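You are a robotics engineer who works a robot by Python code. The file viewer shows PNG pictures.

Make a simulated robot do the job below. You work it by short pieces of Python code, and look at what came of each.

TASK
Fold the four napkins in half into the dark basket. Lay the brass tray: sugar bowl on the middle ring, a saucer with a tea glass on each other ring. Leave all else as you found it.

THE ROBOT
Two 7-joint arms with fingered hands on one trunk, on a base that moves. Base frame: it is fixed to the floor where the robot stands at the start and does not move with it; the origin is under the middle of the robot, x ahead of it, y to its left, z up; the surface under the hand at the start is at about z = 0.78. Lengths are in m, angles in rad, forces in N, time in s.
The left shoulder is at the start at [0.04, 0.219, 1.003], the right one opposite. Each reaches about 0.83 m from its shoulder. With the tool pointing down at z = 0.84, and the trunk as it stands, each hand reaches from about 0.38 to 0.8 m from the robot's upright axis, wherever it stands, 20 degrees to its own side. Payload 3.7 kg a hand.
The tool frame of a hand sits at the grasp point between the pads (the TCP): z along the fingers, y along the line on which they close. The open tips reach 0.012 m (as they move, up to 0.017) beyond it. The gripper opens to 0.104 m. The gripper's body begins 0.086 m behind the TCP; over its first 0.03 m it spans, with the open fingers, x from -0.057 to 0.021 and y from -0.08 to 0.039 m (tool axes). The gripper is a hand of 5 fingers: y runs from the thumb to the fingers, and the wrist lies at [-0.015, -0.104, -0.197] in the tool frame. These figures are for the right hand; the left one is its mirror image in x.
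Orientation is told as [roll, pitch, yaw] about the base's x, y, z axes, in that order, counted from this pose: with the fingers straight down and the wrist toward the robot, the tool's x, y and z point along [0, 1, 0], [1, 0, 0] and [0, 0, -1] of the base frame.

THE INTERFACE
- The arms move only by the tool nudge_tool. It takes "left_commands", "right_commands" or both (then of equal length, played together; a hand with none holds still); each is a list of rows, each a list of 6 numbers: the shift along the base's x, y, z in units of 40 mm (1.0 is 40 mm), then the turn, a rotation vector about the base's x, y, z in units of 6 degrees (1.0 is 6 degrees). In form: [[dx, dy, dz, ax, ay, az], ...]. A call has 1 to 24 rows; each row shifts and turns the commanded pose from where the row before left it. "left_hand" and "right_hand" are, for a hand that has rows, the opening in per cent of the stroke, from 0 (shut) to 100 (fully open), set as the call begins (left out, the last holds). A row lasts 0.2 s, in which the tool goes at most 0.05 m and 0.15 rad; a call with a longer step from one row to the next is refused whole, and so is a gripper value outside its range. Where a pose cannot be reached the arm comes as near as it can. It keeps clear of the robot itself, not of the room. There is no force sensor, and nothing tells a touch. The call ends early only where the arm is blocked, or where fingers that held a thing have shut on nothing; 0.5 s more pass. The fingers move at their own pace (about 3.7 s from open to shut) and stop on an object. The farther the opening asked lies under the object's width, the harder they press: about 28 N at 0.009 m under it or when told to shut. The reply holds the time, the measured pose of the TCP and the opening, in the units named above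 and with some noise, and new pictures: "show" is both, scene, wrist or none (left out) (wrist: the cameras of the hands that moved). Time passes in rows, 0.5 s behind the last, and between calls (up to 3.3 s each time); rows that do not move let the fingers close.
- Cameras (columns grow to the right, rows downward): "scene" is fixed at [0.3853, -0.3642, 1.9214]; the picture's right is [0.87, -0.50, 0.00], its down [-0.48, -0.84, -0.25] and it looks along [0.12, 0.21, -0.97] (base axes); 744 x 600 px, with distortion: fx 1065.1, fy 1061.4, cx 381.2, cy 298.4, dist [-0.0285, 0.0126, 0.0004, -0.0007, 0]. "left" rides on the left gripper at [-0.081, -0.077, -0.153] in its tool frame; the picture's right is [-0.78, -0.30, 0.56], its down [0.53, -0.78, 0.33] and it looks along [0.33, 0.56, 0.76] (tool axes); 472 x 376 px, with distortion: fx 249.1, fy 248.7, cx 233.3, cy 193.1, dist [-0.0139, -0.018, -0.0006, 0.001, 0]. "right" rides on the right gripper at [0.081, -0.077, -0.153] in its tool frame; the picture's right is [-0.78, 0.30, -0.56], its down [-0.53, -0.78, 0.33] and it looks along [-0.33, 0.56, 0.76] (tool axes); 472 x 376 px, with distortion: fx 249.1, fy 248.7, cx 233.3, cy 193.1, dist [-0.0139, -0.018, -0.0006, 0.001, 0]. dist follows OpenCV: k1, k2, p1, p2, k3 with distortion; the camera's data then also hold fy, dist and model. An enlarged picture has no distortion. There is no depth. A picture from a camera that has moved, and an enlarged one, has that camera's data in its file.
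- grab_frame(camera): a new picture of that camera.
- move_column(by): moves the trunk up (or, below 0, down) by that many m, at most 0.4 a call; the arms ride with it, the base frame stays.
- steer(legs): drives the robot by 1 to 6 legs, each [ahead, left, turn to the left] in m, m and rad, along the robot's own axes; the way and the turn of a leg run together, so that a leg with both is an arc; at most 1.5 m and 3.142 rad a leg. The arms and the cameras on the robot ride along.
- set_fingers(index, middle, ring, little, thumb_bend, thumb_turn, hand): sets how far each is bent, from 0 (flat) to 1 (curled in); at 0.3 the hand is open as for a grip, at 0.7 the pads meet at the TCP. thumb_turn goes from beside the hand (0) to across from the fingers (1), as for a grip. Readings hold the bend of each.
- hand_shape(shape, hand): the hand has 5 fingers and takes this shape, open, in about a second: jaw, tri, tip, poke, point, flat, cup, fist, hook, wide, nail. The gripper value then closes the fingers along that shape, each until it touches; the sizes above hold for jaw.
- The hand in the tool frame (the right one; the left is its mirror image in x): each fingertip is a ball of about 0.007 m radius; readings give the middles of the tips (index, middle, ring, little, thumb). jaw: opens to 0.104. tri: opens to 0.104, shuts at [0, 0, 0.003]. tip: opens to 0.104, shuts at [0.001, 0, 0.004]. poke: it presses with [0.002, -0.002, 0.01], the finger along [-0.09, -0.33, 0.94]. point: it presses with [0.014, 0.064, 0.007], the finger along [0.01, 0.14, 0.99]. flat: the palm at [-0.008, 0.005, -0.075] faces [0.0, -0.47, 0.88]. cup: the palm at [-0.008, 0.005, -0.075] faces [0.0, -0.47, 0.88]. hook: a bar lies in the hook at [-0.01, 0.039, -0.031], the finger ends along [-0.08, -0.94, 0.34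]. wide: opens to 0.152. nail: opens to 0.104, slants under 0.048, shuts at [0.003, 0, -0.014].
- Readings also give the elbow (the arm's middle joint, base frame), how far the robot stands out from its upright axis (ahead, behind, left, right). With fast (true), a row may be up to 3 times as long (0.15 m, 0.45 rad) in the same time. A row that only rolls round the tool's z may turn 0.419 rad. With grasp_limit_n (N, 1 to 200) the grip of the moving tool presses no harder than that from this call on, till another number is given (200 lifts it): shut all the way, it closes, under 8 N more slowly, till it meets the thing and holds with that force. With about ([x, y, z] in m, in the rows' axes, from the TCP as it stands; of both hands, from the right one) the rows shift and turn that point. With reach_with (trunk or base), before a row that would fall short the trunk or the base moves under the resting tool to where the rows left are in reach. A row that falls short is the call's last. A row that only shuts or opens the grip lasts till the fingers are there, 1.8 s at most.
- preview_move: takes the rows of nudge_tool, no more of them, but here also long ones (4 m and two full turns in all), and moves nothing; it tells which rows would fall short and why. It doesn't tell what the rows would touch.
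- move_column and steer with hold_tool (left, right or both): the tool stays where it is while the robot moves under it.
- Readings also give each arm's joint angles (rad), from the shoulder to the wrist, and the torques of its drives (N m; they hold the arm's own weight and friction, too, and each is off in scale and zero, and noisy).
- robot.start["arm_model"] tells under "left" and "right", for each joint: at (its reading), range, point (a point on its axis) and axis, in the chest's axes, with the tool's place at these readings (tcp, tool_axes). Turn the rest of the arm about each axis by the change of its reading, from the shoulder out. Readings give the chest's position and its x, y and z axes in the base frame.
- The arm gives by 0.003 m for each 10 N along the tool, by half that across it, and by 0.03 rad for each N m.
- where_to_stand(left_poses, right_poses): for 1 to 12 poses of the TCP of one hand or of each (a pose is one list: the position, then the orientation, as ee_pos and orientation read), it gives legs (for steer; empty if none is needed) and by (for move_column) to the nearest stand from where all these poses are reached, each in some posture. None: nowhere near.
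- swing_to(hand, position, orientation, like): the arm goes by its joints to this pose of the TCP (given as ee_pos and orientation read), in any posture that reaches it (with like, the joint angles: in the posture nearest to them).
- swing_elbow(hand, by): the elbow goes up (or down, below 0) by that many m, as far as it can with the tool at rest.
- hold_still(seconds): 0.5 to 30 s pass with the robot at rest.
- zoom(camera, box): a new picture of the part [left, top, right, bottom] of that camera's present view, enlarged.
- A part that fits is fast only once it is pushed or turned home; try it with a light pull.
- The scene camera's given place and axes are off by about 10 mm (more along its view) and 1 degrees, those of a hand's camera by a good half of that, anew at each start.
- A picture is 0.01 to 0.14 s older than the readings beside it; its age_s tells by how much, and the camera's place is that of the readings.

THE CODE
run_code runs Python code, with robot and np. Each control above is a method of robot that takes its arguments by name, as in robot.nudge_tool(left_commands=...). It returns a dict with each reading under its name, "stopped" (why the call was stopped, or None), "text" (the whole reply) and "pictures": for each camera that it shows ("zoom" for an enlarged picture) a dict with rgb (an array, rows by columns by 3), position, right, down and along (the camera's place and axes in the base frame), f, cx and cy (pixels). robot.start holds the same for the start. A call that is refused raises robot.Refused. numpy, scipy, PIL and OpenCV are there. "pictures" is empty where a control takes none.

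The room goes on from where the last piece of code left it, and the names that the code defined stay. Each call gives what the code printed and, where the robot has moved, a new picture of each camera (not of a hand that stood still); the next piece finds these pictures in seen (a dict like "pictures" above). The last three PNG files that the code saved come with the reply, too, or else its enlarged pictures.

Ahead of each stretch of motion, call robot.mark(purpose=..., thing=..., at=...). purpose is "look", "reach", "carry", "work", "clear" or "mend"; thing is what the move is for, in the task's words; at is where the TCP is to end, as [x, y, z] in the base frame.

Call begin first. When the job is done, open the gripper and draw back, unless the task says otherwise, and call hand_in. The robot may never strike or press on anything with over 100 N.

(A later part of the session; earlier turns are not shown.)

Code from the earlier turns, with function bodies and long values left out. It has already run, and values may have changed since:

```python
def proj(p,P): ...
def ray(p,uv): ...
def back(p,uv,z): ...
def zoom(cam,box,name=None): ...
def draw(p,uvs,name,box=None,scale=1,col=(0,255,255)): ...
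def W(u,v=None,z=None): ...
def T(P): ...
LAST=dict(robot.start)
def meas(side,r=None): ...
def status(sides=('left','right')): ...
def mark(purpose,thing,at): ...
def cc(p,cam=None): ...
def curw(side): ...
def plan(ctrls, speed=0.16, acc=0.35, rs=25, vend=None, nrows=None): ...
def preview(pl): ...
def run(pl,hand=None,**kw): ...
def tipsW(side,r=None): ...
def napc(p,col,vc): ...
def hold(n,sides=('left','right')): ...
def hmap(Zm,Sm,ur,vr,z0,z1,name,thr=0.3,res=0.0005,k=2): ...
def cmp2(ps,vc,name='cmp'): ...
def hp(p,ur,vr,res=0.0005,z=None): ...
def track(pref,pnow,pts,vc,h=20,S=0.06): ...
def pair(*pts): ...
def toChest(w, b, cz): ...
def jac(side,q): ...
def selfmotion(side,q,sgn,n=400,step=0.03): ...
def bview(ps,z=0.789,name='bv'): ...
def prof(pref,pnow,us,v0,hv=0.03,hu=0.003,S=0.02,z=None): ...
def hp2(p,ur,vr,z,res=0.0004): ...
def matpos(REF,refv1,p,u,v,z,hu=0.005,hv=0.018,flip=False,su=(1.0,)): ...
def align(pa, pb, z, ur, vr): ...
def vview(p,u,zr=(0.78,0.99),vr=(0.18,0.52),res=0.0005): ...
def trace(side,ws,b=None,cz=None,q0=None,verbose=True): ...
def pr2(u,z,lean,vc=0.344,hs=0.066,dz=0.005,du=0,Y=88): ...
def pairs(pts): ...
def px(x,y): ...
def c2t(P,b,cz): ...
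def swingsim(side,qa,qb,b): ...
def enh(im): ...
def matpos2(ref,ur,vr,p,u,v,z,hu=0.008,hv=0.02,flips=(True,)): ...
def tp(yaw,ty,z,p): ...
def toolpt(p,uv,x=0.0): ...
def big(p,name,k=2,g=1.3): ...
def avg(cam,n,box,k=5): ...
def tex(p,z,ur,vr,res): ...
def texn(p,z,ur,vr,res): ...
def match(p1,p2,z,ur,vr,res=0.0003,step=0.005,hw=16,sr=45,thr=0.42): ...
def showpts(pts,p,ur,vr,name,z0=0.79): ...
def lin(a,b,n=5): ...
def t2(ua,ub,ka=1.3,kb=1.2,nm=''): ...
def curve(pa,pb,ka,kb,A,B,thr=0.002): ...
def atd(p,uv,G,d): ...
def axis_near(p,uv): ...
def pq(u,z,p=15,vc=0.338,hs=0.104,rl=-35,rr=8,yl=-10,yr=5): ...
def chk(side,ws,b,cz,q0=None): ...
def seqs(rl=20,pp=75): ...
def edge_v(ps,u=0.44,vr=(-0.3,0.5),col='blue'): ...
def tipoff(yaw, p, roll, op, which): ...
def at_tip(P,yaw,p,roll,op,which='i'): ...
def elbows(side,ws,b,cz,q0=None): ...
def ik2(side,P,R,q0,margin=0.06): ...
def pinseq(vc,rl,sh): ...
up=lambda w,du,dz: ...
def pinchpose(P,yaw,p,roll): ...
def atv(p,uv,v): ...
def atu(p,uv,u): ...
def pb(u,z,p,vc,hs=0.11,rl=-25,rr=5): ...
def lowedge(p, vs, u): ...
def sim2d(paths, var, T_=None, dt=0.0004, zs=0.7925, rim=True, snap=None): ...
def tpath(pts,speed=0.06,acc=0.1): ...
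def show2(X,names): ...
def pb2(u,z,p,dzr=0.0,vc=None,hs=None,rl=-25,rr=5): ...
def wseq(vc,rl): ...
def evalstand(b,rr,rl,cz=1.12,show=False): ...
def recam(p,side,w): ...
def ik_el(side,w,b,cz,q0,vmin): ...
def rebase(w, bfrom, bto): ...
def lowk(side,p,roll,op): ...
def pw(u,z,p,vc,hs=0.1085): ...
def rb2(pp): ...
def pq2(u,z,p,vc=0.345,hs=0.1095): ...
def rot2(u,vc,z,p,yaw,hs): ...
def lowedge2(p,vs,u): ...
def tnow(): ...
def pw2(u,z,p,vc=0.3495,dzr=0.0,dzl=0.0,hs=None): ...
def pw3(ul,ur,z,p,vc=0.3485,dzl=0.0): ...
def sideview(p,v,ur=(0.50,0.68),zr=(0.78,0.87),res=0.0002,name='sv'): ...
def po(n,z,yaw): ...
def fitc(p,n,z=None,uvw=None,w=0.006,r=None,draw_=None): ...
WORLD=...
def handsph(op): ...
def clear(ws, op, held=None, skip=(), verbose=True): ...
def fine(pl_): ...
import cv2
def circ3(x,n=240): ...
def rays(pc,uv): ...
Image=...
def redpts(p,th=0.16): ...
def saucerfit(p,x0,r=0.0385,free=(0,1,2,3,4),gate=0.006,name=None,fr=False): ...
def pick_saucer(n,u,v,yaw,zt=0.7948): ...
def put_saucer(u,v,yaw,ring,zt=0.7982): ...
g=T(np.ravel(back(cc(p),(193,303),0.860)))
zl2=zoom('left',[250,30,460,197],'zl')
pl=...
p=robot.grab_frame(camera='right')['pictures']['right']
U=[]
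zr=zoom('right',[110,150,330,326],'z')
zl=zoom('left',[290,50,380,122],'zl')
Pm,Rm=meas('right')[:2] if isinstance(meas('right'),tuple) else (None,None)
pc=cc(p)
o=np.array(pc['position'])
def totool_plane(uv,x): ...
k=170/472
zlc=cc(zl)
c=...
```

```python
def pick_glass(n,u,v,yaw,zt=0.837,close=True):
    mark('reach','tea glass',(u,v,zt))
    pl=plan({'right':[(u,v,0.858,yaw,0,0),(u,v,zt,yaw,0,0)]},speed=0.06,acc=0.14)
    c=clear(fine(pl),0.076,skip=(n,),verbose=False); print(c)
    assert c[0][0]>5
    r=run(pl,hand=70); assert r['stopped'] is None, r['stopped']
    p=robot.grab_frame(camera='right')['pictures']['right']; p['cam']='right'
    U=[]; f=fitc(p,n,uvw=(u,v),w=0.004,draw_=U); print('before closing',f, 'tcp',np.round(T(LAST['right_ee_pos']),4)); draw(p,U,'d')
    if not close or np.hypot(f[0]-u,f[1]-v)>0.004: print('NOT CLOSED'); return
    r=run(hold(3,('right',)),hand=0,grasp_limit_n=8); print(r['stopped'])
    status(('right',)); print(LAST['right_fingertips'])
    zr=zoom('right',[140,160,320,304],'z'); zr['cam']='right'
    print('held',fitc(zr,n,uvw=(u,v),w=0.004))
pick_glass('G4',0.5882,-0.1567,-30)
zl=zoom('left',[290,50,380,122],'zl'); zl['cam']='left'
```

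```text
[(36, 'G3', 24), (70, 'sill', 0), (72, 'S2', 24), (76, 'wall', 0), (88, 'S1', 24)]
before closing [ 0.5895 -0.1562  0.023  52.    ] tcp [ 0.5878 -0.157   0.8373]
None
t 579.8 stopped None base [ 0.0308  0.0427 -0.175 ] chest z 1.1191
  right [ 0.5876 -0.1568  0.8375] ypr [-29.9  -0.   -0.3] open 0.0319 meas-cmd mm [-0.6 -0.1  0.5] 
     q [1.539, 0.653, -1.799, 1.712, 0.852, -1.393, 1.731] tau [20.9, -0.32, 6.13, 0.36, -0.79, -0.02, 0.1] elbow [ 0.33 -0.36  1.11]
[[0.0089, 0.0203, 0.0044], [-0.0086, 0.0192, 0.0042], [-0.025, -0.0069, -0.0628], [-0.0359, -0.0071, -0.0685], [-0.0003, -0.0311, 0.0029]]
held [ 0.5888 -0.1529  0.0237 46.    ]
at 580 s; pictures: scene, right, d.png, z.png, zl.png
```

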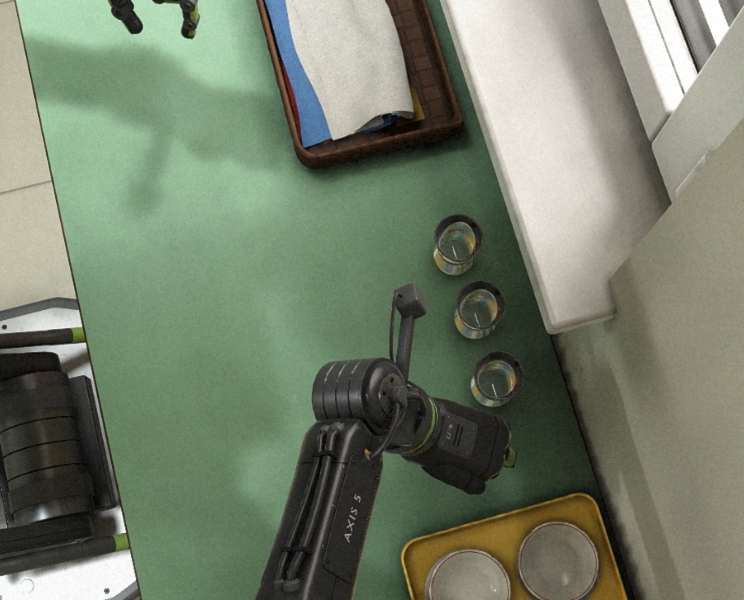

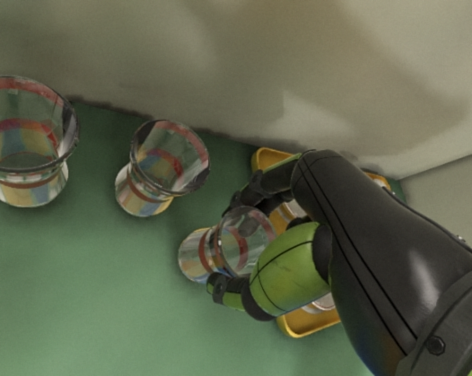

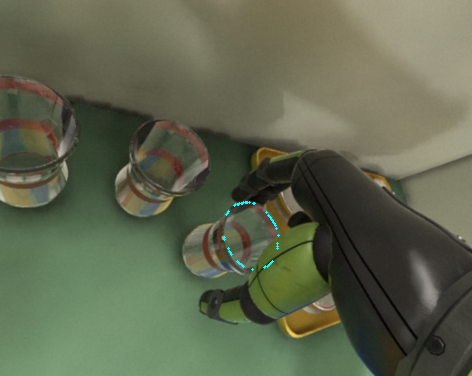

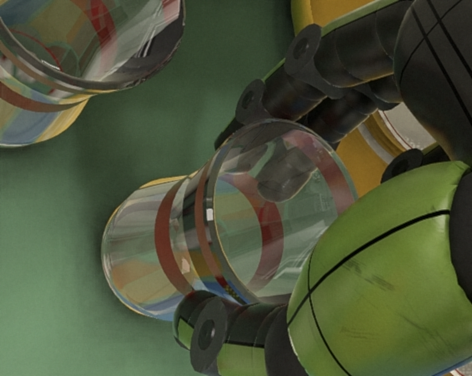

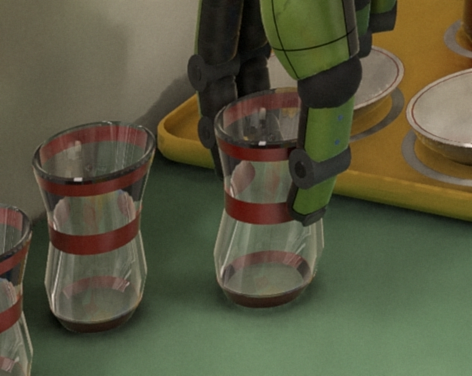

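```python
WORLD.pop('G4'); WORLD['S4']=(0.6585,-0.5175,0.042,0.803)
mark('carry','tea glass',(0.662,-0.521,0.846))
pl=plan({'right':[(0.588,-0.157,0.86,-30,0,0),(0.588,-0.175,0.905,-31,0,0),(0.615,-0.33,0.912,-40,0,0),(0.658,-0.50,0.912,-48,0,0),(0.6615,-0.521,0.90,-48,0,0),(0.6615,-0.521,0.872,-48,0,0)]},speed=0.16,acc=0.28)
c=clear(fine(pl),0.04,held=(0.030,0.057),verbose=False); print(len(pl['right']),c)
print(clear([np.array([0.6615,-0.521,z,-48,0,0]) for z in (0.845,0.87,0.9)],0.072,verbose=False))
r=preview(pl); assert 'every row' in r['text'] and c[0][0]>7
r=run(pl)
status(('right',))
print(LAST['right_fingertips'])
p=robot.grab_frame(camera='right')['pictures']['right']; p['cam']='right'
U=[]
print('S4',fitc(p,'S4',z=0.8015,uvw=(0.6585,-0.5175),w=0.004,draw_=U))
draw(p,U,'d')
zr=zoom('right',[110,160,320,328],'z'); zr['cam']='right'
zl=zoom('left',[360,20,440,84],'zl'); zl['cam']='left'
```

```text
17 [(12, 'held-S4', 68), (17, 'wall', 68), (19, 'held-G3', 0), (26, 'held-B', 37), (30, 'G3', 0)]
[(11, 'wall', 0), (31, 'S4', 0), (46, 'B', 0), (47, 'S3', 0), (146, 'S2', 0)]
preview rows 17 : every row is in reach
right fingertips at the last pose, as now bent (base frame): [[0.526, -0.684, 0.868], [0.51, -0.691, 0.868], [0.483, -0.676, 0.935], [0.474, -0.681, 0.94], [0.494, -0.643, 0.869]]
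t 584.0 stopped None base [ 0.0308  0.0426 -0.175 ] chest z 1.1206
  right [ 0.6611 -0.5219  0.8719] ypr [-48.   -0.1  -0. ] open 0.0319 meas-cmd mm [-0.4 -0.9 -0.1] 
     q [1.539, 0.864, -1.737, 0.782, 1.178, -0.984, 0.941] tau [22.4, 0.24, 4.42, -0.66, -0.57, 0.47, 0.11] elbow [ 0.29 -0.41  1.11]
[[0.0089, 0.0203, 0.0044], [-0.0086, 0.0192, 0.0042], [-0.0255, -0.0039, -0.066], [-0.0366, -0.0053, -0.0713], [-0.0003, -0.0311, 0.0029]]
S4 [ 0.6581 -0.518   0.0418 86.    ]
at 584 s; pictures: scene, right, d.png, z.png, zl.png
```

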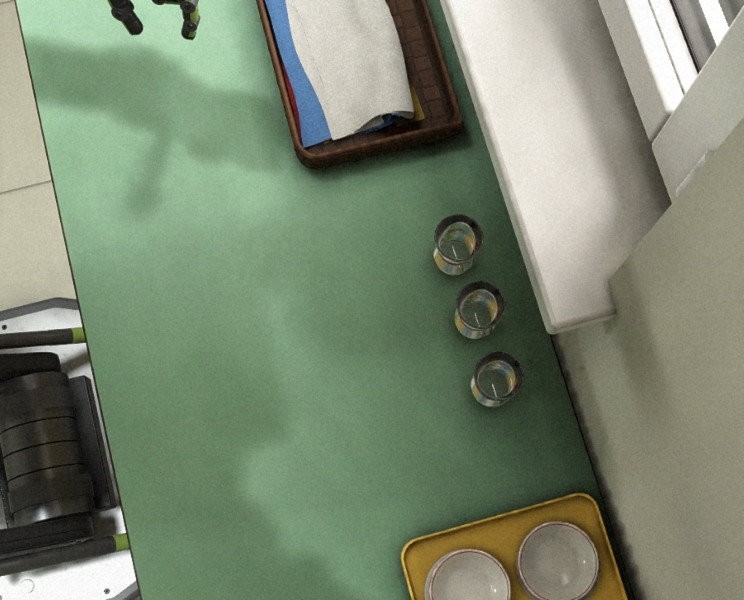

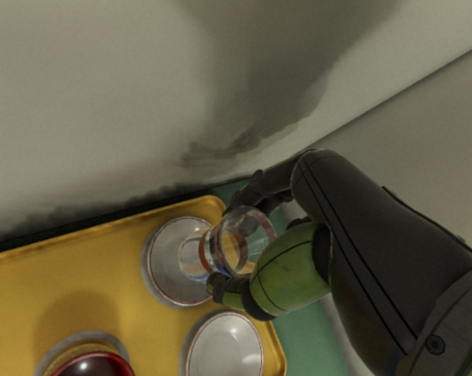

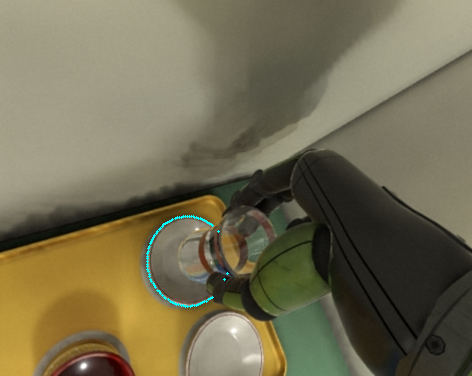

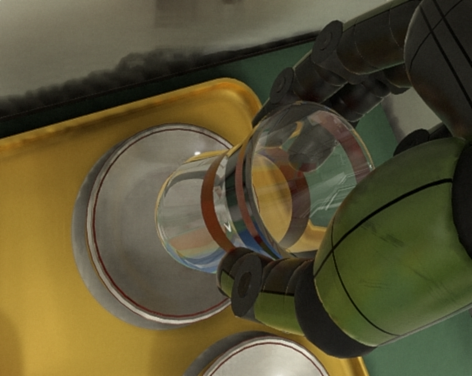

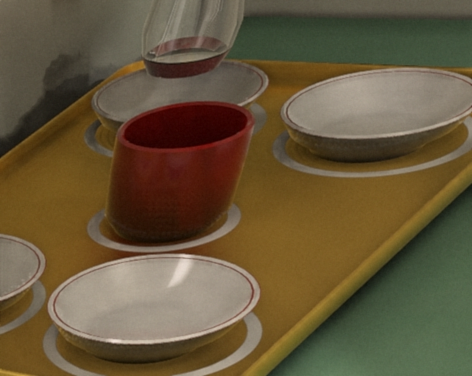

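```python
def overlay(p,circs,name,k=2):
    pc=cc(p); im=cv2.resize(np.clip(p['rgb'].astype(float)*1.3,0,255).astype(np.uint8),None,fx=k,fy=k,interpolation=cv2.INTER_CUBIC)
    for (u,v,z,r,col) in circs:
        for a in np.linspace(0,2*np.pi,48,endpoint=False):
            q=np.ravel(proj(pc,W(u+r*np.cos(a),v+r*np.sin(a),z)))
            cv2.circle(im,(int(round((q[0]+.5)*k-.5)),int(round((q[1]+.5)*k-.5))),1,col,-1)
    Image.fromarray(im).save(name+'.png')
def glass_circs(u,v,zb):
    return [(u,v,zb+0.079,0.025,(0,255,255)),(u,v,zb+0.048,0.0185,(255,255,0)),(u,v,zb+0.018,0.0225,(0,255,0)),(u,v,zb,0.017,(255,0,255))]
t=T(LAST['right_ee_pos']); y=np.radians(-48)
gu,gv=t[0]-0.005*np.cos(y),t[1]-0.005*np.sin(y); print(gu,gv)
overlay(zr,glass_circs(gu,gv,t[2]-0.0565),'o')
overlay(zl,glass_circs(gu,gv,t[2]-0.0565)+[(0.6581,-0.518,0.8015,0.0417,(255,0,0))],'o2')
```

```text
0.6577836998455653 -0.5182316954121332
at 584 s; pictures: o.png, o2.png
```

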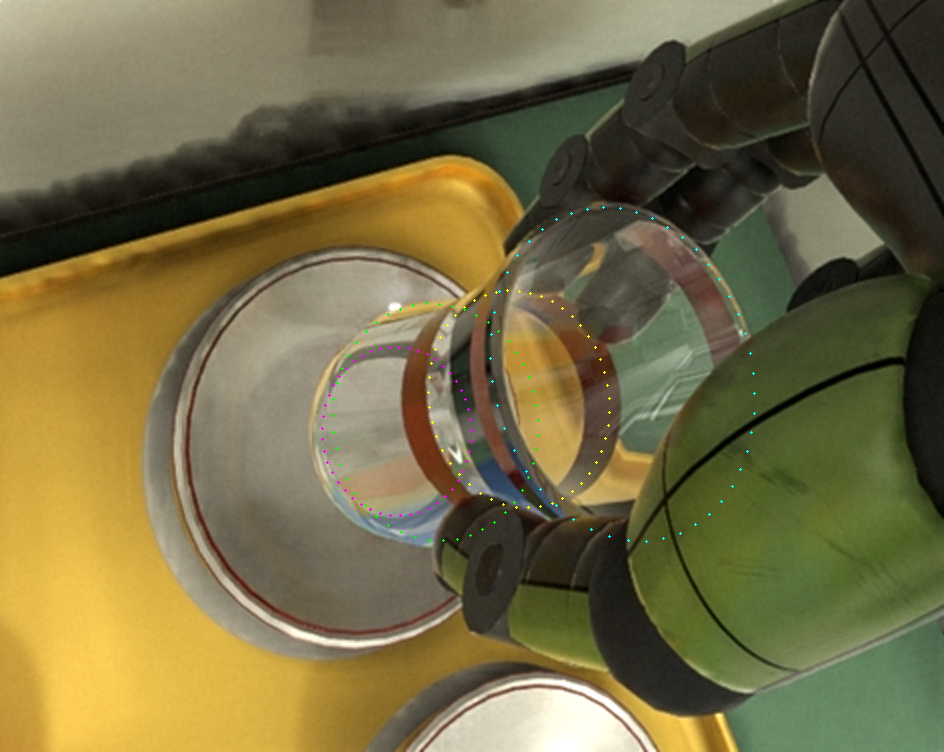

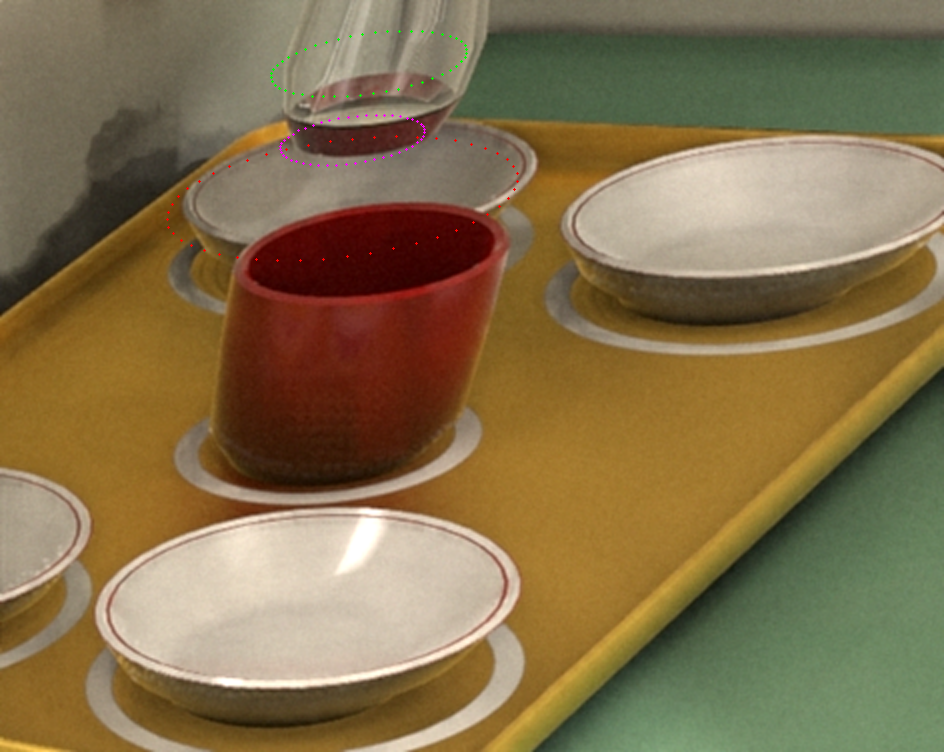

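```python
z0=zoom('right',[160,180,300,292]); z0['cam']='right'
mark('carry','tea glass',(0.6615,-0.5212,0.8455))
pl=plan({'right':[(0.6617,-0.5208,0.857,-48,0,0),(0.6617,-0.5208,0.8455,-48,0,0)]},speed=0.035,acc=0.08)
r=run(pl)
status(('right',)); print(LAST['right_fingertips'])
z1=zoom('right',[160,180,300,292]); z1['cam']='right'
Image.fromarray(np.clip(np.hstack([z0['rgb'],z1['rgb']])*1.4,0,255).astype(np.uint8)).save('cmp.png')
zl=zoom('left',[360,20,440,84],'zl'); zl['cam']='left'
```

```text
t 585.5 stopped None base [ 0.0308  0.0426 -0.175 ] chest z 1.1206
  right [ 0.6608 -0.5215  0.8457] ypr [-48.   -0.1  -0. ] open 0.0319 meas-cmd mm [-0.9 -0.7  0.2] 
     q [1.484, 0.848, -1.728, 0.756, 1.171, -0.937, 0.958] tau [21.38, 0.06, 4.0, -0.8, -0.58, 0.54, 0.09] elbow [ 0.29 -0.4   1.1 ]
[[0.0089, 0.0203, 0.0044], [-0.0086, 0.0192, 0.0042], [-0.0255, -0.0039, -0.066], [-0.0366, -0.0053, -0.0713], [0.0004, -0.031, 0.0027]]
at 586 s; pictures: scene, right, cmp.png, zl.png
```

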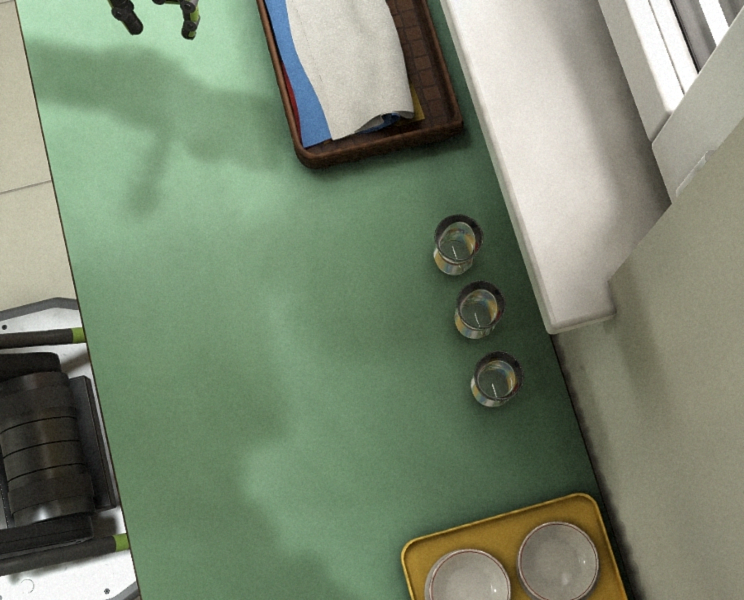

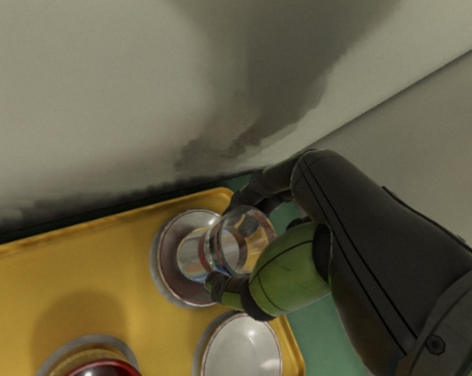

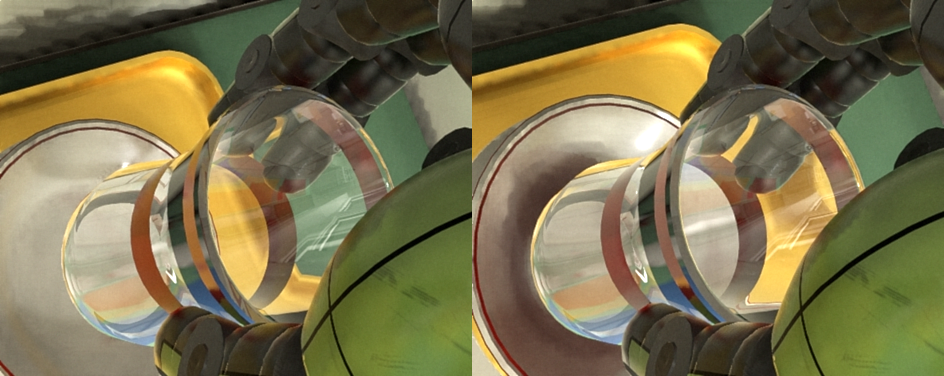

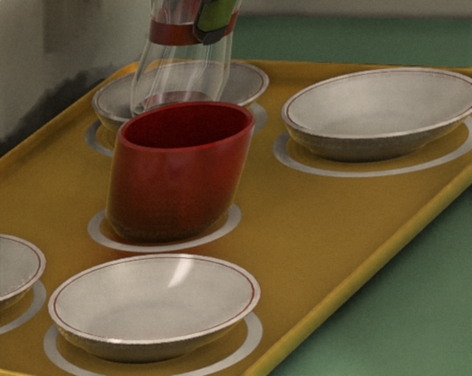

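```python
mark('clear','tea glass',(0.6615,-0.521,0.90))
r=run(hold(3,('right',)),hand=68)
status(('right',)); print(LAST['right_fingertips'])
z2=zoom('right',[160,180,300,292]); z2['cam']='right'
Image.fromarray(np.clip(np.hstack([z1['rgb'],z2['rgb']])*1.4,0,255).astype(np.uint8)).save('cmp.png')
zr=zoom('right',[110,160,320,328]); zr['cam']='right'
overlay(zr,glass_circs(0.6578,-0.518,0.789)+[(0.6581,-0.518,0.8015,0.0417,(255,0,0))],'o')
```

```text
t 587.3 stopped None base [ 0.0308  0.0426 -0.175 ] chest z 1.1206
  right [ 0.6609 -0.5213  0.846 ] ypr [-48.   -0.1  -0. ] open 0.0726 meas-cmd mm [-0.8 -0.5  0.5] 
     q [1.484, 0.848, -1.728, 0.754, 1.171, -0.937, 0.956] tau [21.18, 0.53, 4.09, -0.58, -0.53, 0.45, 0.06] elbow [ 0.29 -0.4   1.1 ]
[[0.0091, 0.0438, 0.0041], [-0.0084, 0.0429, 0.0042], [-0.0253, -0.0073, -0.055], [-0.036, -0.0084, -0.0622], [0.001, -0.0433, 0.0032]]
at 587 s; pictures: scene, right, cmp.png, o.png
```

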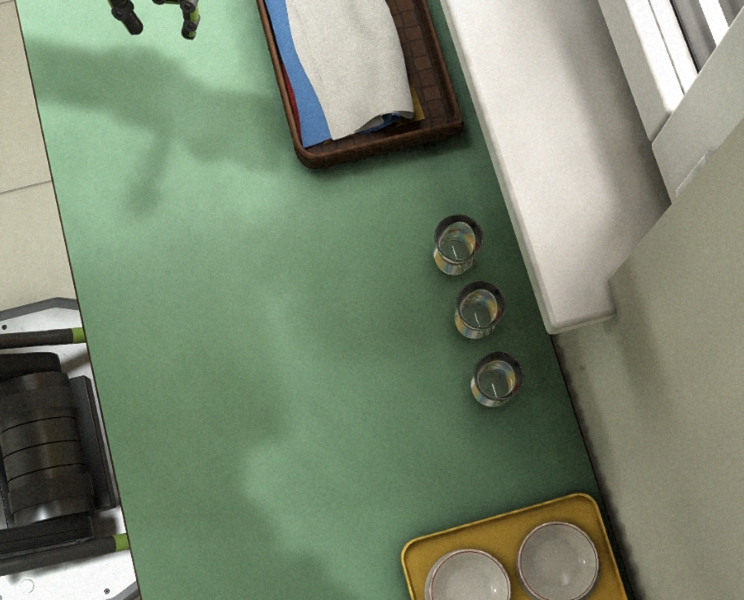

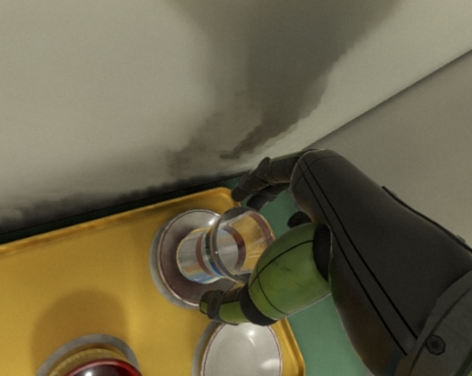

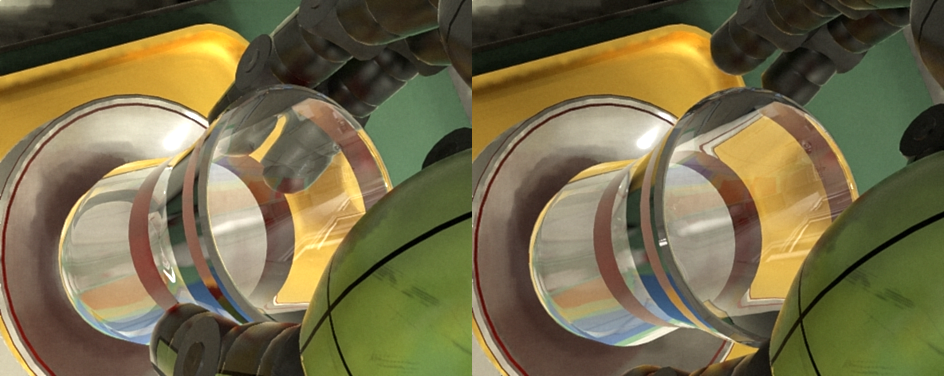

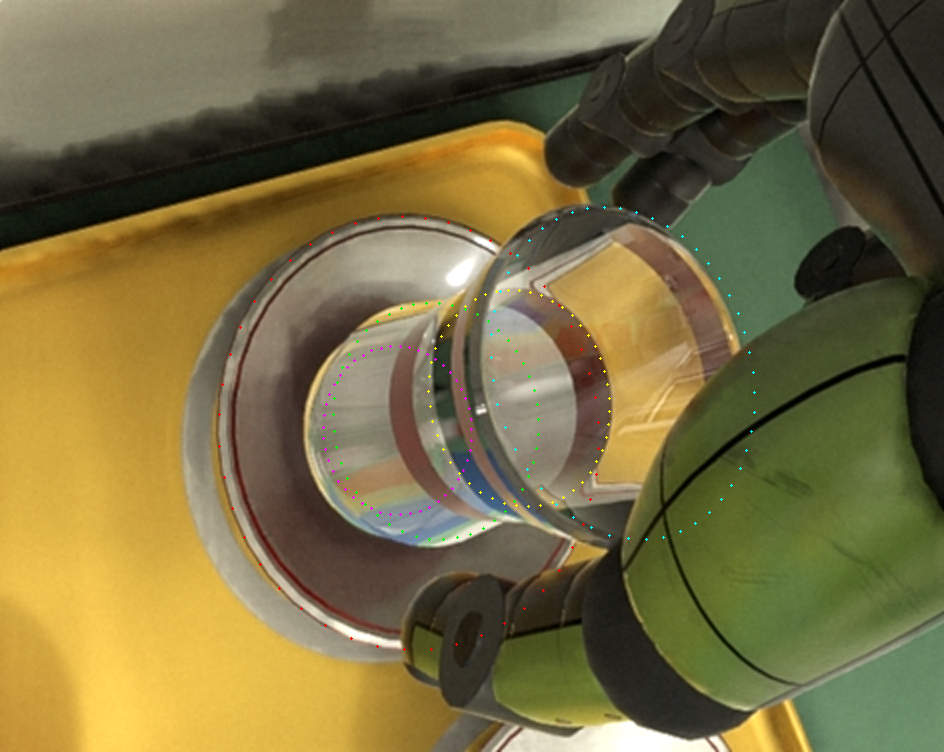

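```python
WORLD['G4']=(0.6575,-0.5175,0.025,0.869)
def pre(u,v,yaw,d=0.062):
    y=np.radians(yaw); return u+d*np.sin(y),v-d*np.cos(y)
for n in ('G3','G2','G1'):
    u,v=WORLD[n][:2]
    for yaw in (-10,-15,-20,-25):
        a=pre(u,v,yaw)
        ws=[np.array([a[0]+(u-a[0])*s,a[1]+(v-a[1])*s,0.845-0.008*s,yaw,0,0]) for s in np.linspace(0,1,10)]
        sk={'G3':(),'G2':('G3',),'G1':('G3','G2')}[n]
        print(n,yaw,'side',clear(ws,0.074,skip=sk,verbose=False)[:4],' top',clear([np.array([u,v,0.877,yaw,0,0])],0.074,skip=sk+(n,),verbose=False)[:1], 'lift',clear([np.array([u,v,0.85,yaw,0,0])],0.035,skip=sk+(n,),verbose=False)[:1])
```

```text
G3 -10 side [(6, 'G3', 9), (23, 'wall', 9), (27, 'sill', 9), (53, 'G2', 9)]  top [(11, 'sill', 0)] lift [(18, 'sill', 0)]
G3 -15 side [(6, 'G3', 9), (24, 'wall', 9), (25, 'sill', 9), (49, 'G2', 9)]  top [(10, 'sill', 0)] lift [(17, 'sill', 0)]
G3 -20 side [(6, 'G3', 9), (24, 'sill', 9), (24, 'wall', 9), (45, 'G2', 9)]  top [(9, 'sill', 0)] lift [(17, 'sill', 0)]
G3 -25 side [(6, 'G3', 9), (23, 'sill', 9), (25, 'wall', 9), (40, 'G2', 9)]  top [(8, 'sill', 0)] lift [(16, 'sill', 0)]
G2 -10 side [(6, 'G2', 9), (21, 'wall', 9), (24, 'sill', 9), (47, 'G1', 9)]  top [(8, 'sill', 0)] lift [(16, 'sill', 0)]
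G2 -15 side [(6, 'G2', 9), (21, 'wall', 9), (23, 'sill', 9), (43, 'G1', 9)]  top [(7, 'sill', 0)] lift [(15, 'sill', 0)]
G2 -20 side [(6, 'G2', 9), (21, 'sill', 9), (21, 'wall', 9), (39, 'G1', 9)]  top [(6, 'sill', 0)] lift [(15, 'sill', 0)]
G2 -25 side [(6, 'G2', 9), (20, 'sill', 9), (22, 'wall', 9), (34, 'G1', 9)]  top [(5, 'sill', 0)] lift [(14, 'sill', 0)]
G1 -10 side [(6, 'G1', 9), (22, 'wall', 9), (25, 'sill', 9), (211, 'S2', 0)]  top [(9, 'sill', 0)] lift [(17, 'sill', 0)]
G1 -15 side [(6, 'G1', 9), (22, 'wall', 9), (24, 'sill', 9), (212, 'S2', 0)]  top [(8, 'sill', 0)] lift [(16, 'sill', 0)]
G1 -20 side [(6, 'G1', 9), (23, 'sill', 9), (23, 'wall', 9), (214, 'S2', 0)]  top [(7, 'sill', 0)] lift [(16, 'sill', 0)]
G1 -25 side [(6, 'G1', 9), (21, 'sill', 9), (23, 'wall', 9), (217, 'S2', 0)]  top [(7, 'sill', 0)] lift [(15, 'sill', 0)]
at 587 s; pictures: none, as the robot has not moved
```

```python
u,v=WORLD['G3'][:2]; a=pre(u,v,-15,0.066); print(a)
mark('reach','tea glass',(u,v,0.837))
pl=plan({'right':[(0.659,-0.519,0.875,-48,0,0),(0.657,-0.517,0.915,-48,0,0),(0.62,-0.44,0.918,-40,0,0),(0.595,-0.27,0.885,-20,0,0),(a[0]-0.008,a[1]-0.03,0.85,-15,0,0),(a[0],a[1],0.845,-15,0,0)]},speed=0.2,acc=0.3)
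c=clear(fine(pl),0.073,verbose=False); print(len(pl['right']),c)
c2=clear(fine(pl)[14:],0.073,verbose=False); print(c2)
r=preview(pl); assert 'every row' in r['text'] and c[0][0]>=1
print(np.round(np.array(fine(pl))[:24:2,:4],4))
```

```text
(np.float64(0.6213179430232336), np.float64(-0.1664511045350785))
14 [(6, 'G4', 0), (11, 'wall', 0), (32, 'S4', 0), (40, 'G3', 56), (46, 'B', 0)]
[(23, 'wall', 0), (29, 'G4', 0), (40, 'G3', 42), (49, 'S2', 31), (60, 'sill', 42)]
preview rows 14 : every row is in reach
right fingertips at the last pose, as now bent (base frame): [[0.601, -0.33, 0.841], [0.592, -0.346, 0.841], [0.541, -0.335, 0.9], [0.534, -0.344, 0.907], [0.521, -0.295, 0.842]]
[[  0.6617  -0.5208   0.8455 -48.    ]
 [  0.6614  -0.5206   0.8491 -48.    ]
 [  0.6611  -0.5204   0.8527 -48.    ]
 [  0.6603  -0.5198   0.8622 -48.    ]
 [  0.6595  -0.5193   0.8717 -48.    ]
 [  0.6582  -0.5177   0.8869 -47.9222]
 [  0.6569  -0.5161   0.9022 -47.8444]
 [  0.6491  -0.5003   0.9092 -46.2269]
 [  0.6413  -0.4844   0.9161 -44.6094]
 [  0.634   -0.4659   0.9158 -42.6264]
 [  0.6268  -0.4475   0.9155 -40.6435]
 [  0.6219  -0.4283   0.9132 -38.4758]]
at 587 s; pictures: scene
```

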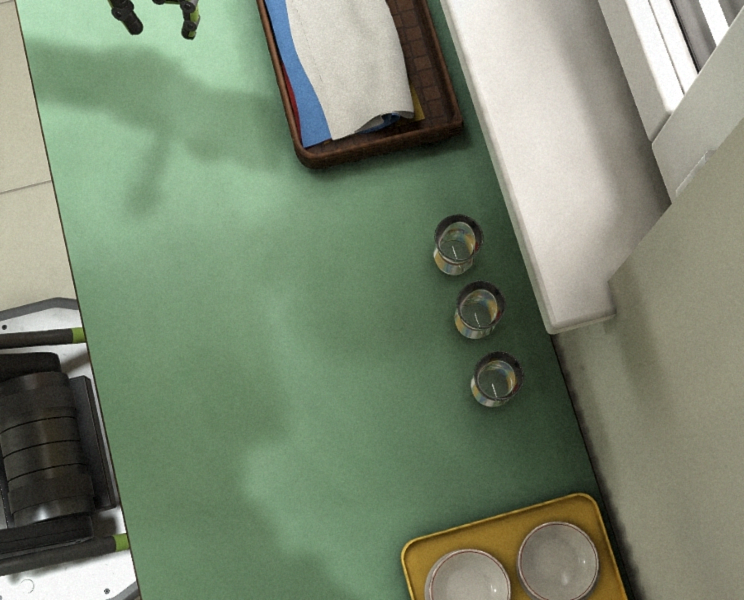

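```python
r=run(pl)
status(('right',))
p=robot.grab_frame(camera='right')['pictures']['right']; p['cam']='right'
U=[]
print('G3',fitc(p,'G3',uvw=(0.6384,-0.1027),w=0.004,draw_=U))
print('G2',fitc(p,'G2',uvw=(0.641,-0.025),w=0.004,draw_=U))
zr=zoom('right',[60,130,320,337]); zr['cam']='right'
overlay(zr,glass_circs(0.6384,-0.1027,0.781),'o')
zl=zoom('left',[290,10,450,137],'zl'); zl['cam']='left'
```

```text
t 591.0 stopped None base [ 0.0308  0.0427 -0.175 ] chest z 1.1188
  right [ 0.6211 -0.1665  0.8447] ypr [-15.    0.1  -0.1] open 0.0726 meas-cmd mm [-0.3 -0.1 -0.3] 
     q [1.545, 0.7, -1.78, 1.618, 0.883, -1.161, 1.396] tau [20.82, -0.63, 6.42, 0.16, -0.71, 0.23, 0.08] elbow [ 0.33 -0.37  1.11]
G3 [ 0.6387 -0.1027  0.0248 80.    ]
G2 [ 0.6476 -0.0268  0.0215 42.    ]
at 591 s; pictures: scene, right, o.png, zl.png
```

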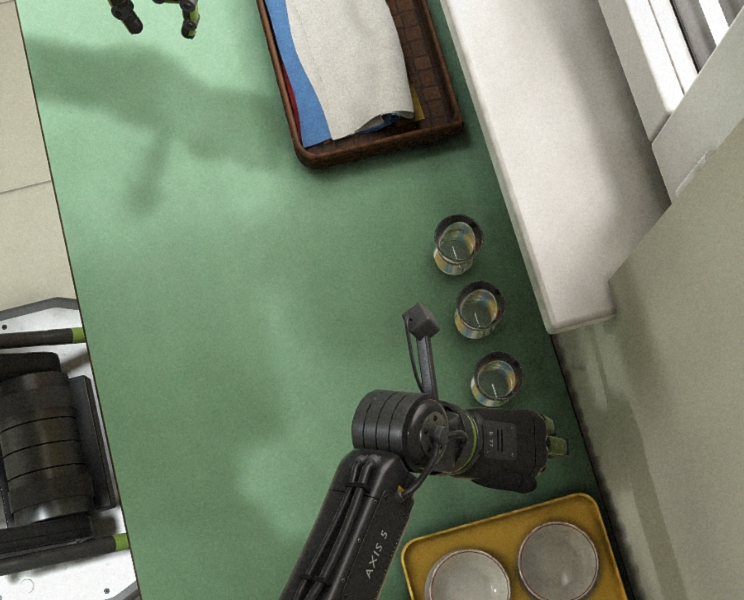

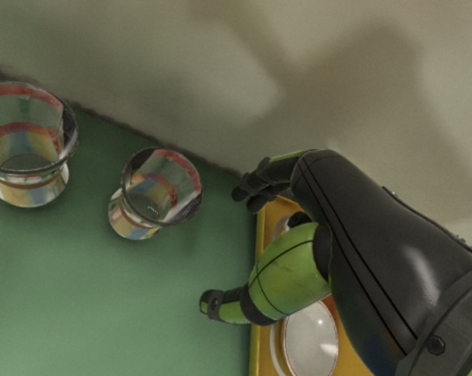

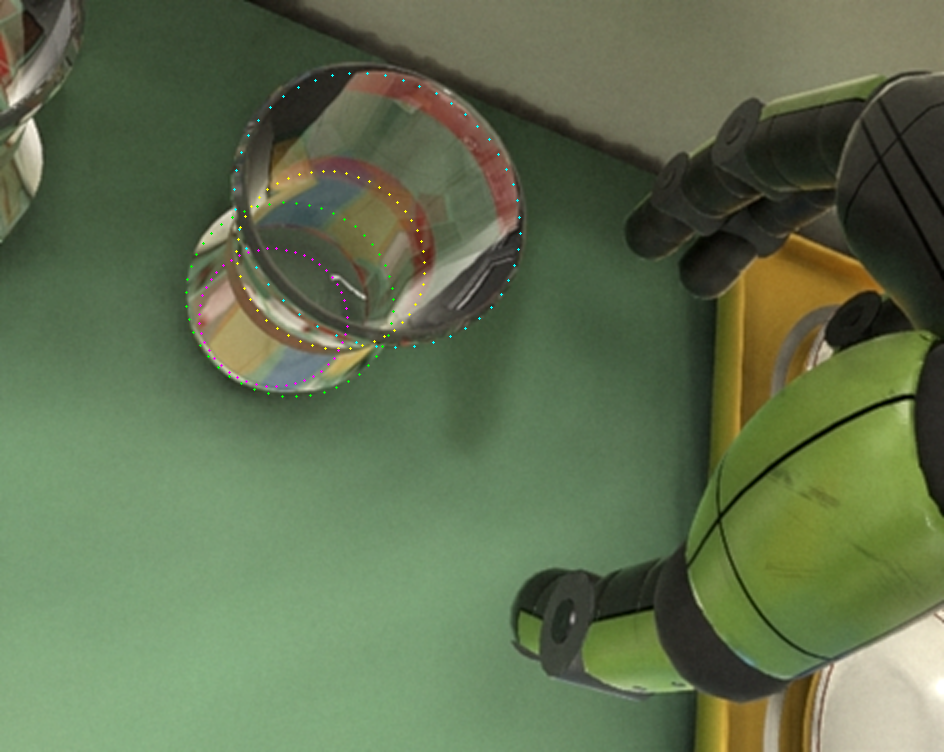

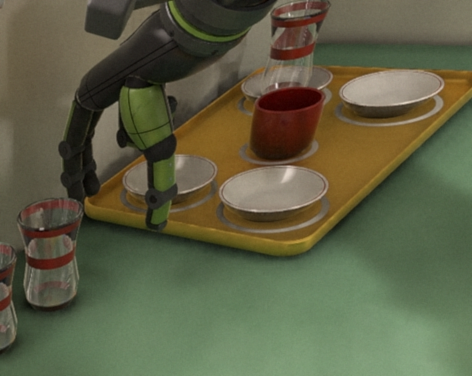

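```python
def side_pick(n,u,v,yaw,skip=(),zt=0.837):
    y=np.radians(yaw); tu,tv=u+0.002*np.cos(y),v+0.002*np.sin(y)
    a=pre(tu,tv,yaw,0.03)
    mark('reach','tea glass',(tu,tv,zt))
    pl=plan({'right':[(a[0],a[1],zt+0.002,yaw,0,0),(tu,tv,zt,yaw,0,0)]},speed=0.07,acc=0.14)
    c=clear(fine(pl),0.078,skip=skip,verbose=False); print(c)
    assert c[0][0]>4
    r=run(pl,hand=75); assert r['stopped'] is None, r['stopped']
    zr=zoom('right',[140,160,320,304]); zr['cam']='right'
    overlay(zr,glass_circs(u,v,0.781),'o1',k=1)
    p=robot.grab_frame(camera='right')['pictures']['right']; p['cam']='right'
    f=fitc(p,n,uvw=(u,v),w=0.004); print('before closing',f, 'tcp',np.round(T(LAST['right_ee_pos']),4))
    if np.hypot(f[0]-u,f[1]-v)>0.004 or f[3]<40: print('NOT CLOSED'); return
    r=run(hold(3,('right',)),hand=0,grasp_limit_n=8); print(r['stopped'])
    status(('right',)); print(LAST['right_fingertips'])
    zr=zoom('right',[140,160,320,304]); zr['cam']='right'
    g=held_centre(); print('held centre',g)
    overlay(zr,glass_circs(g[0],g[1],0.781),'o2',k=2)
def held_centre():
    ft=np.array(LAST['right_fingertips']); yc=0.5*((ft[0,1]+ft[1,1])/2-0.0228+ft[4,1]+0.0245)
    t=T(LAST['right_ee_pos']); y=np.radians(curw('right')[3])
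    return np.round([t[0]+yc*np.cos(y),t[1]+yc*np.sin(y),yc],4)
WORLD['G3']=(0.6388,-0.1027,0.025,0.861)
side_pick('G3',0.6388,-0.1027,-15)
```

```text
[(6, 'G3', 32), (20, 'wall', 32), (23, 'sill', 32), (49, 'G2', 32), (72, 'S2', 0)]
before closing [ 0.6411 -0.1019  0.0233 61.    ] tcp [ 0.6399 -0.1035  0.8368]
None
t 595.8 stopped None base [ 0.0308  0.0426 -0.175 ] chest z 1.1186
  right [ 0.6401 -0.1035  0.8369] ypr [-15.    0.1  -0.1] open 0.0326 meas-cmd mm [-0.6 -0.3 -0.1] 
     q [1.527, 0.506, -1.777, 1.477, 0.89, -1.189, 1.447] tau [22.09, -0.56, 6.29, 0.31, -0.76, 0.14, 0.09] elbow [ 0.36 -0.32  1.1 ]
[[0.0088, 0.0211, 0.0037], [-0.0082, 0.0201, 0.004], [-0.0249, -0.0076, -0.0632], [-0.036, -0.0072, -0.0673], [0.0002, -0.0289, 0.0031]]
held centre [ 0.6369 -0.1026 -0.0033]
at 596 s; pictures: scene, right, o1.png, o2.png
```

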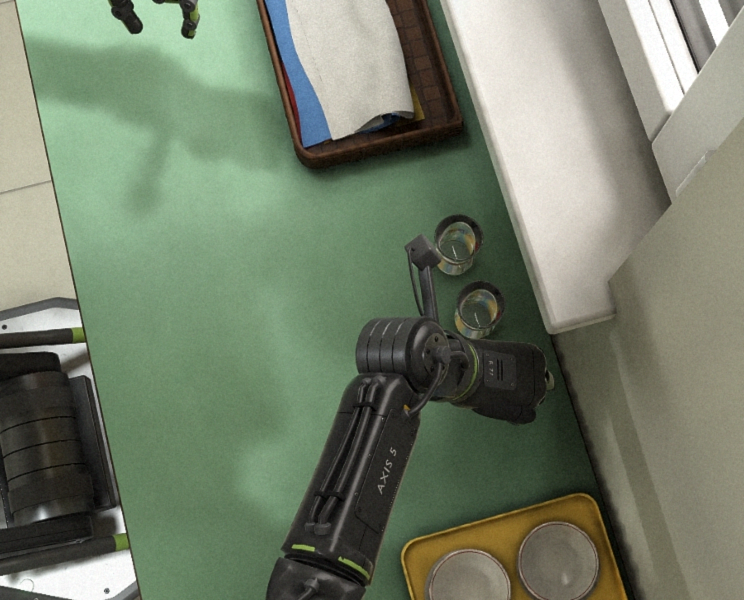

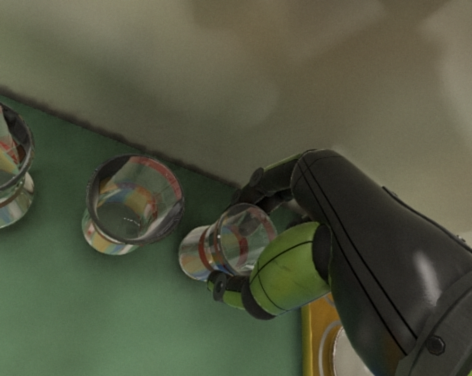

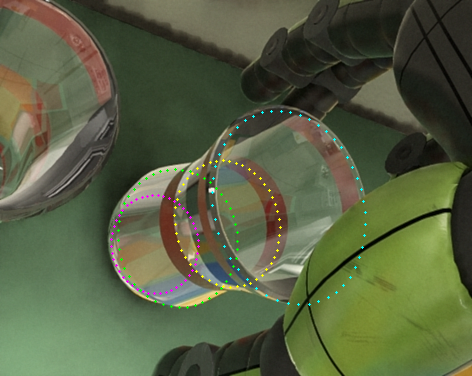

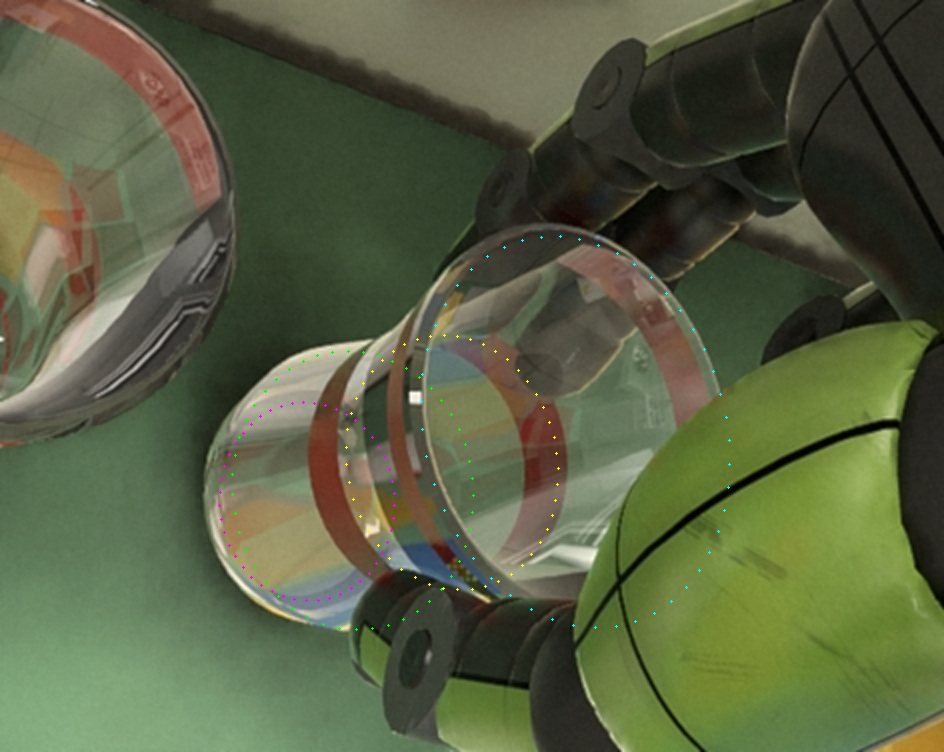

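```python
def glass_target(su,sv,yaw):
    yc=held_centre()[2]; y=np.radians(yaw)
    return su-yc*np.cos(y)+0.0006, sv-yc*np.sin(y)+0.0003
def look_glass(sn,su,sv):
    status(('right',)); print(LAST['right_fingertips'])
    p=robot.grab_frame(camera='right')['pictures']['right']; p['cam']='right'
    f=fitc(p,sn,z=0.8015,uvw=(su,sv),w=0.004); print(sn,f)
    g=held_centre(); print('glass',g)
    zr=zoom('right',[110,160,320,328]); zr['cam']='right'
    t=T(LAST['right_ee_pos'])
    overlay(zr,glass_circs(g[0],g[1],t[2]-0.056)+[(f[0],f[1],0.8015,0.0417,(255,0,0))],'o')
    return f,g
WORLD.pop('G3')
tu,tv=glass_target(0.559,-0.5175,-50); print(tu,tv)
mark('carry','tea glass',(tu,tv,0.845))
pl=plan({'right':[(0.638,-0.106,0.849,-15,0,0),(0.605,-0.145,0.862,-18,0,0),(0.555,-0.23,0.90,-32,0,0),(0.535,-0.40,0.905,-46,0,0),(tu-0.002,tv+0.004,0.902,-50,0,0),(tu,tv,0.87,-50,0,0)]},speed=0.17,acc=0.28)
c=clear(fine(pl),0.04,held=(0.028,0.057),verbose=False); print(len(pl['right']),c)
print(clear([np.array([tu,tv,z,-50,0,0]) for z in (0.845,0.87,0.9)],0.073,verbose=False))
r=preview(pl); assert 'every row' in r['text'] and c[0][0]>7
r=run(pl)
f,g=look_glass('S3',0.559,-0.5175)
```

```text
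0.5617211991119657 -0.5197279466622926
17 [(10, 'held-S3', 68), (20, 'held-B', 47), (23, 'sill', 5), (26, 'held-G2', 0), (29, 'held-S4', 68)]
[(29, 'G4', 0), (31, 'S3', 0), (39, 'S4', 0), (71, 'B', 0), (112, 'wall', 0)]
preview rows 17 : every row is in reach
right fingertips at the last pose, as now bent (base frame): [[0.43, -0.659, 0.866], [0.414, -0.666, 0.866], [0.387, -0.649, 0.933], [0.377, -0.653, 0.938], [0.4, -0.618, 0.867]]
t 600.5 stopped None base [ 0.0308  0.0426 -0.175 ] chest z 1.1203
  right [ 0.5617 -0.5202  0.8695] ypr [-50.   -0.1   0. ] open 0.0326 meas-cmd mm [-0.  -0.4 -0.5] 
     q [1.604, 1.234, -1.791, 1.388, 1.004, -1.098, 1.223] tau [16.15, -0.46, 6.7, 0.21, -0.75, 0.25, 0.14] elbow [ 0.19 -0.47  1.12]
[[0.0074, 0.0203, 0.0042], [-0.0092, 0.0203, 0.0041], [-0.0252, -0.0039, -0.0649], [-0.0365, -0.0066, -0.07], [-0.001, -0.0294, 0.0027]]
S3 [ 0.559  -0.5169  0.0419 85.    ]
glass [ 0.5593 -0.5173 -0.0037]
at 600 s; pictures: scene, right, o.png
```

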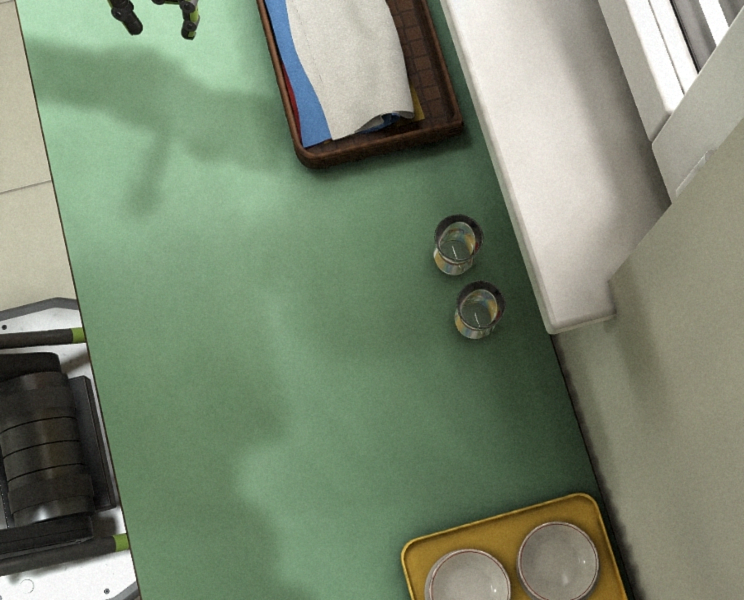

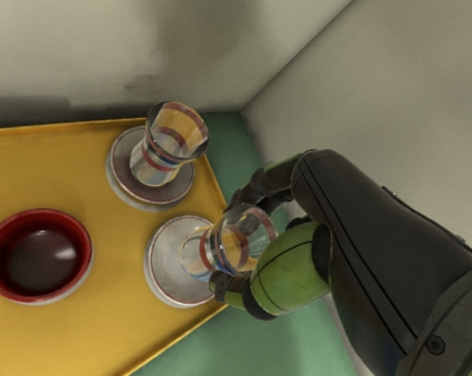

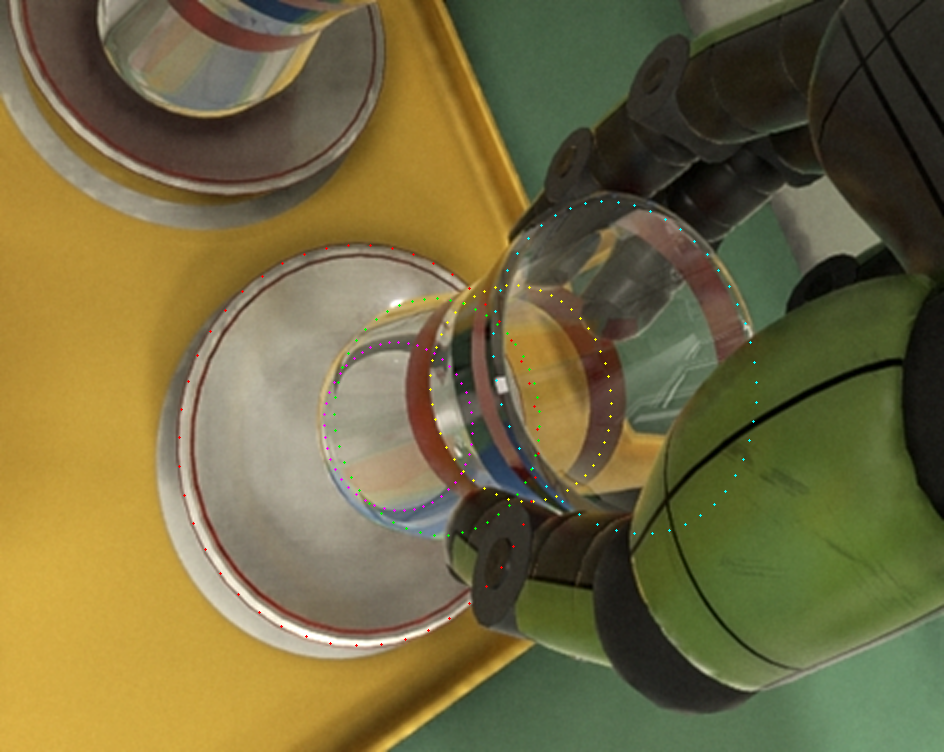

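```python
def put_glass(f,g,yaw,zt=0.8447):
    w=curw('right'); u,v=w[0]+f[0]-g[0],w[1]+f[1]-g[1]
    mark('carry','tea glass',(u,v,zt))
    z0=zoom('right',[160,180,300,292])
    pl=plan({'right':[(u,v,0.856,yaw,0,0),(u,v,zt,yaw,0,0)]},speed=0.035,acc=0.08)
    r=run(pl); assert r['stopped'] is None, r['stopped']
    status(('right',))
    z1=zoom('right',[160,180,300,292])
    mark('clear','tea glass',(u,v,0.90))
    r=run(hold(3,('right',)),hand=68)
    print(LAST['right_fingertips'])
    z2=zoom('right',[160,180,300,292])
    Image.fromarray(np.clip(np.hstack([z0['rgb'],z1['rgb'],z2['rgb']])*1.3,0,255).astype(np.uint8)).save('cmp.png')
    zr=zoom('right',[110,160,320,328]); zr['cam']='right'
    overlay(zr,glass_circs(f[0],f[1],0.7885)+[(f[0],f[1],0.8015,0.0417,(255,0,0))],'o')
put_glass(f,g,-50)
```

```text
t 602.0 stopped None base [ 0.0308  0.0426 -0.175 ] chest z 1.1203
  right [ 0.5613 -0.5195  0.8448] ypr [-50.   -0.1   0. ] open 0.0326 meas-cmd mm [-0.1 -0.2  0.1] 
     q [1.548, 1.22, -1.798, 1.372, 0.981, -1.045, 1.264] tau [14.82, -0.23, 6.47, -0.3, -0.65, 0.27, 0.08] elbow [ 0.2  -0.47  1.11]
[[0.0092, 0.0432, 0.0043], [-0.0077, 0.0425, 0.0045], [-0.0248, -0.0057, -0.0556], [-0.0363, -0.0079, -0.0618], [0.0, -0.0432, 0.0024]]
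at 604 s; pictures: scene, right, cmp.png, o.png
```

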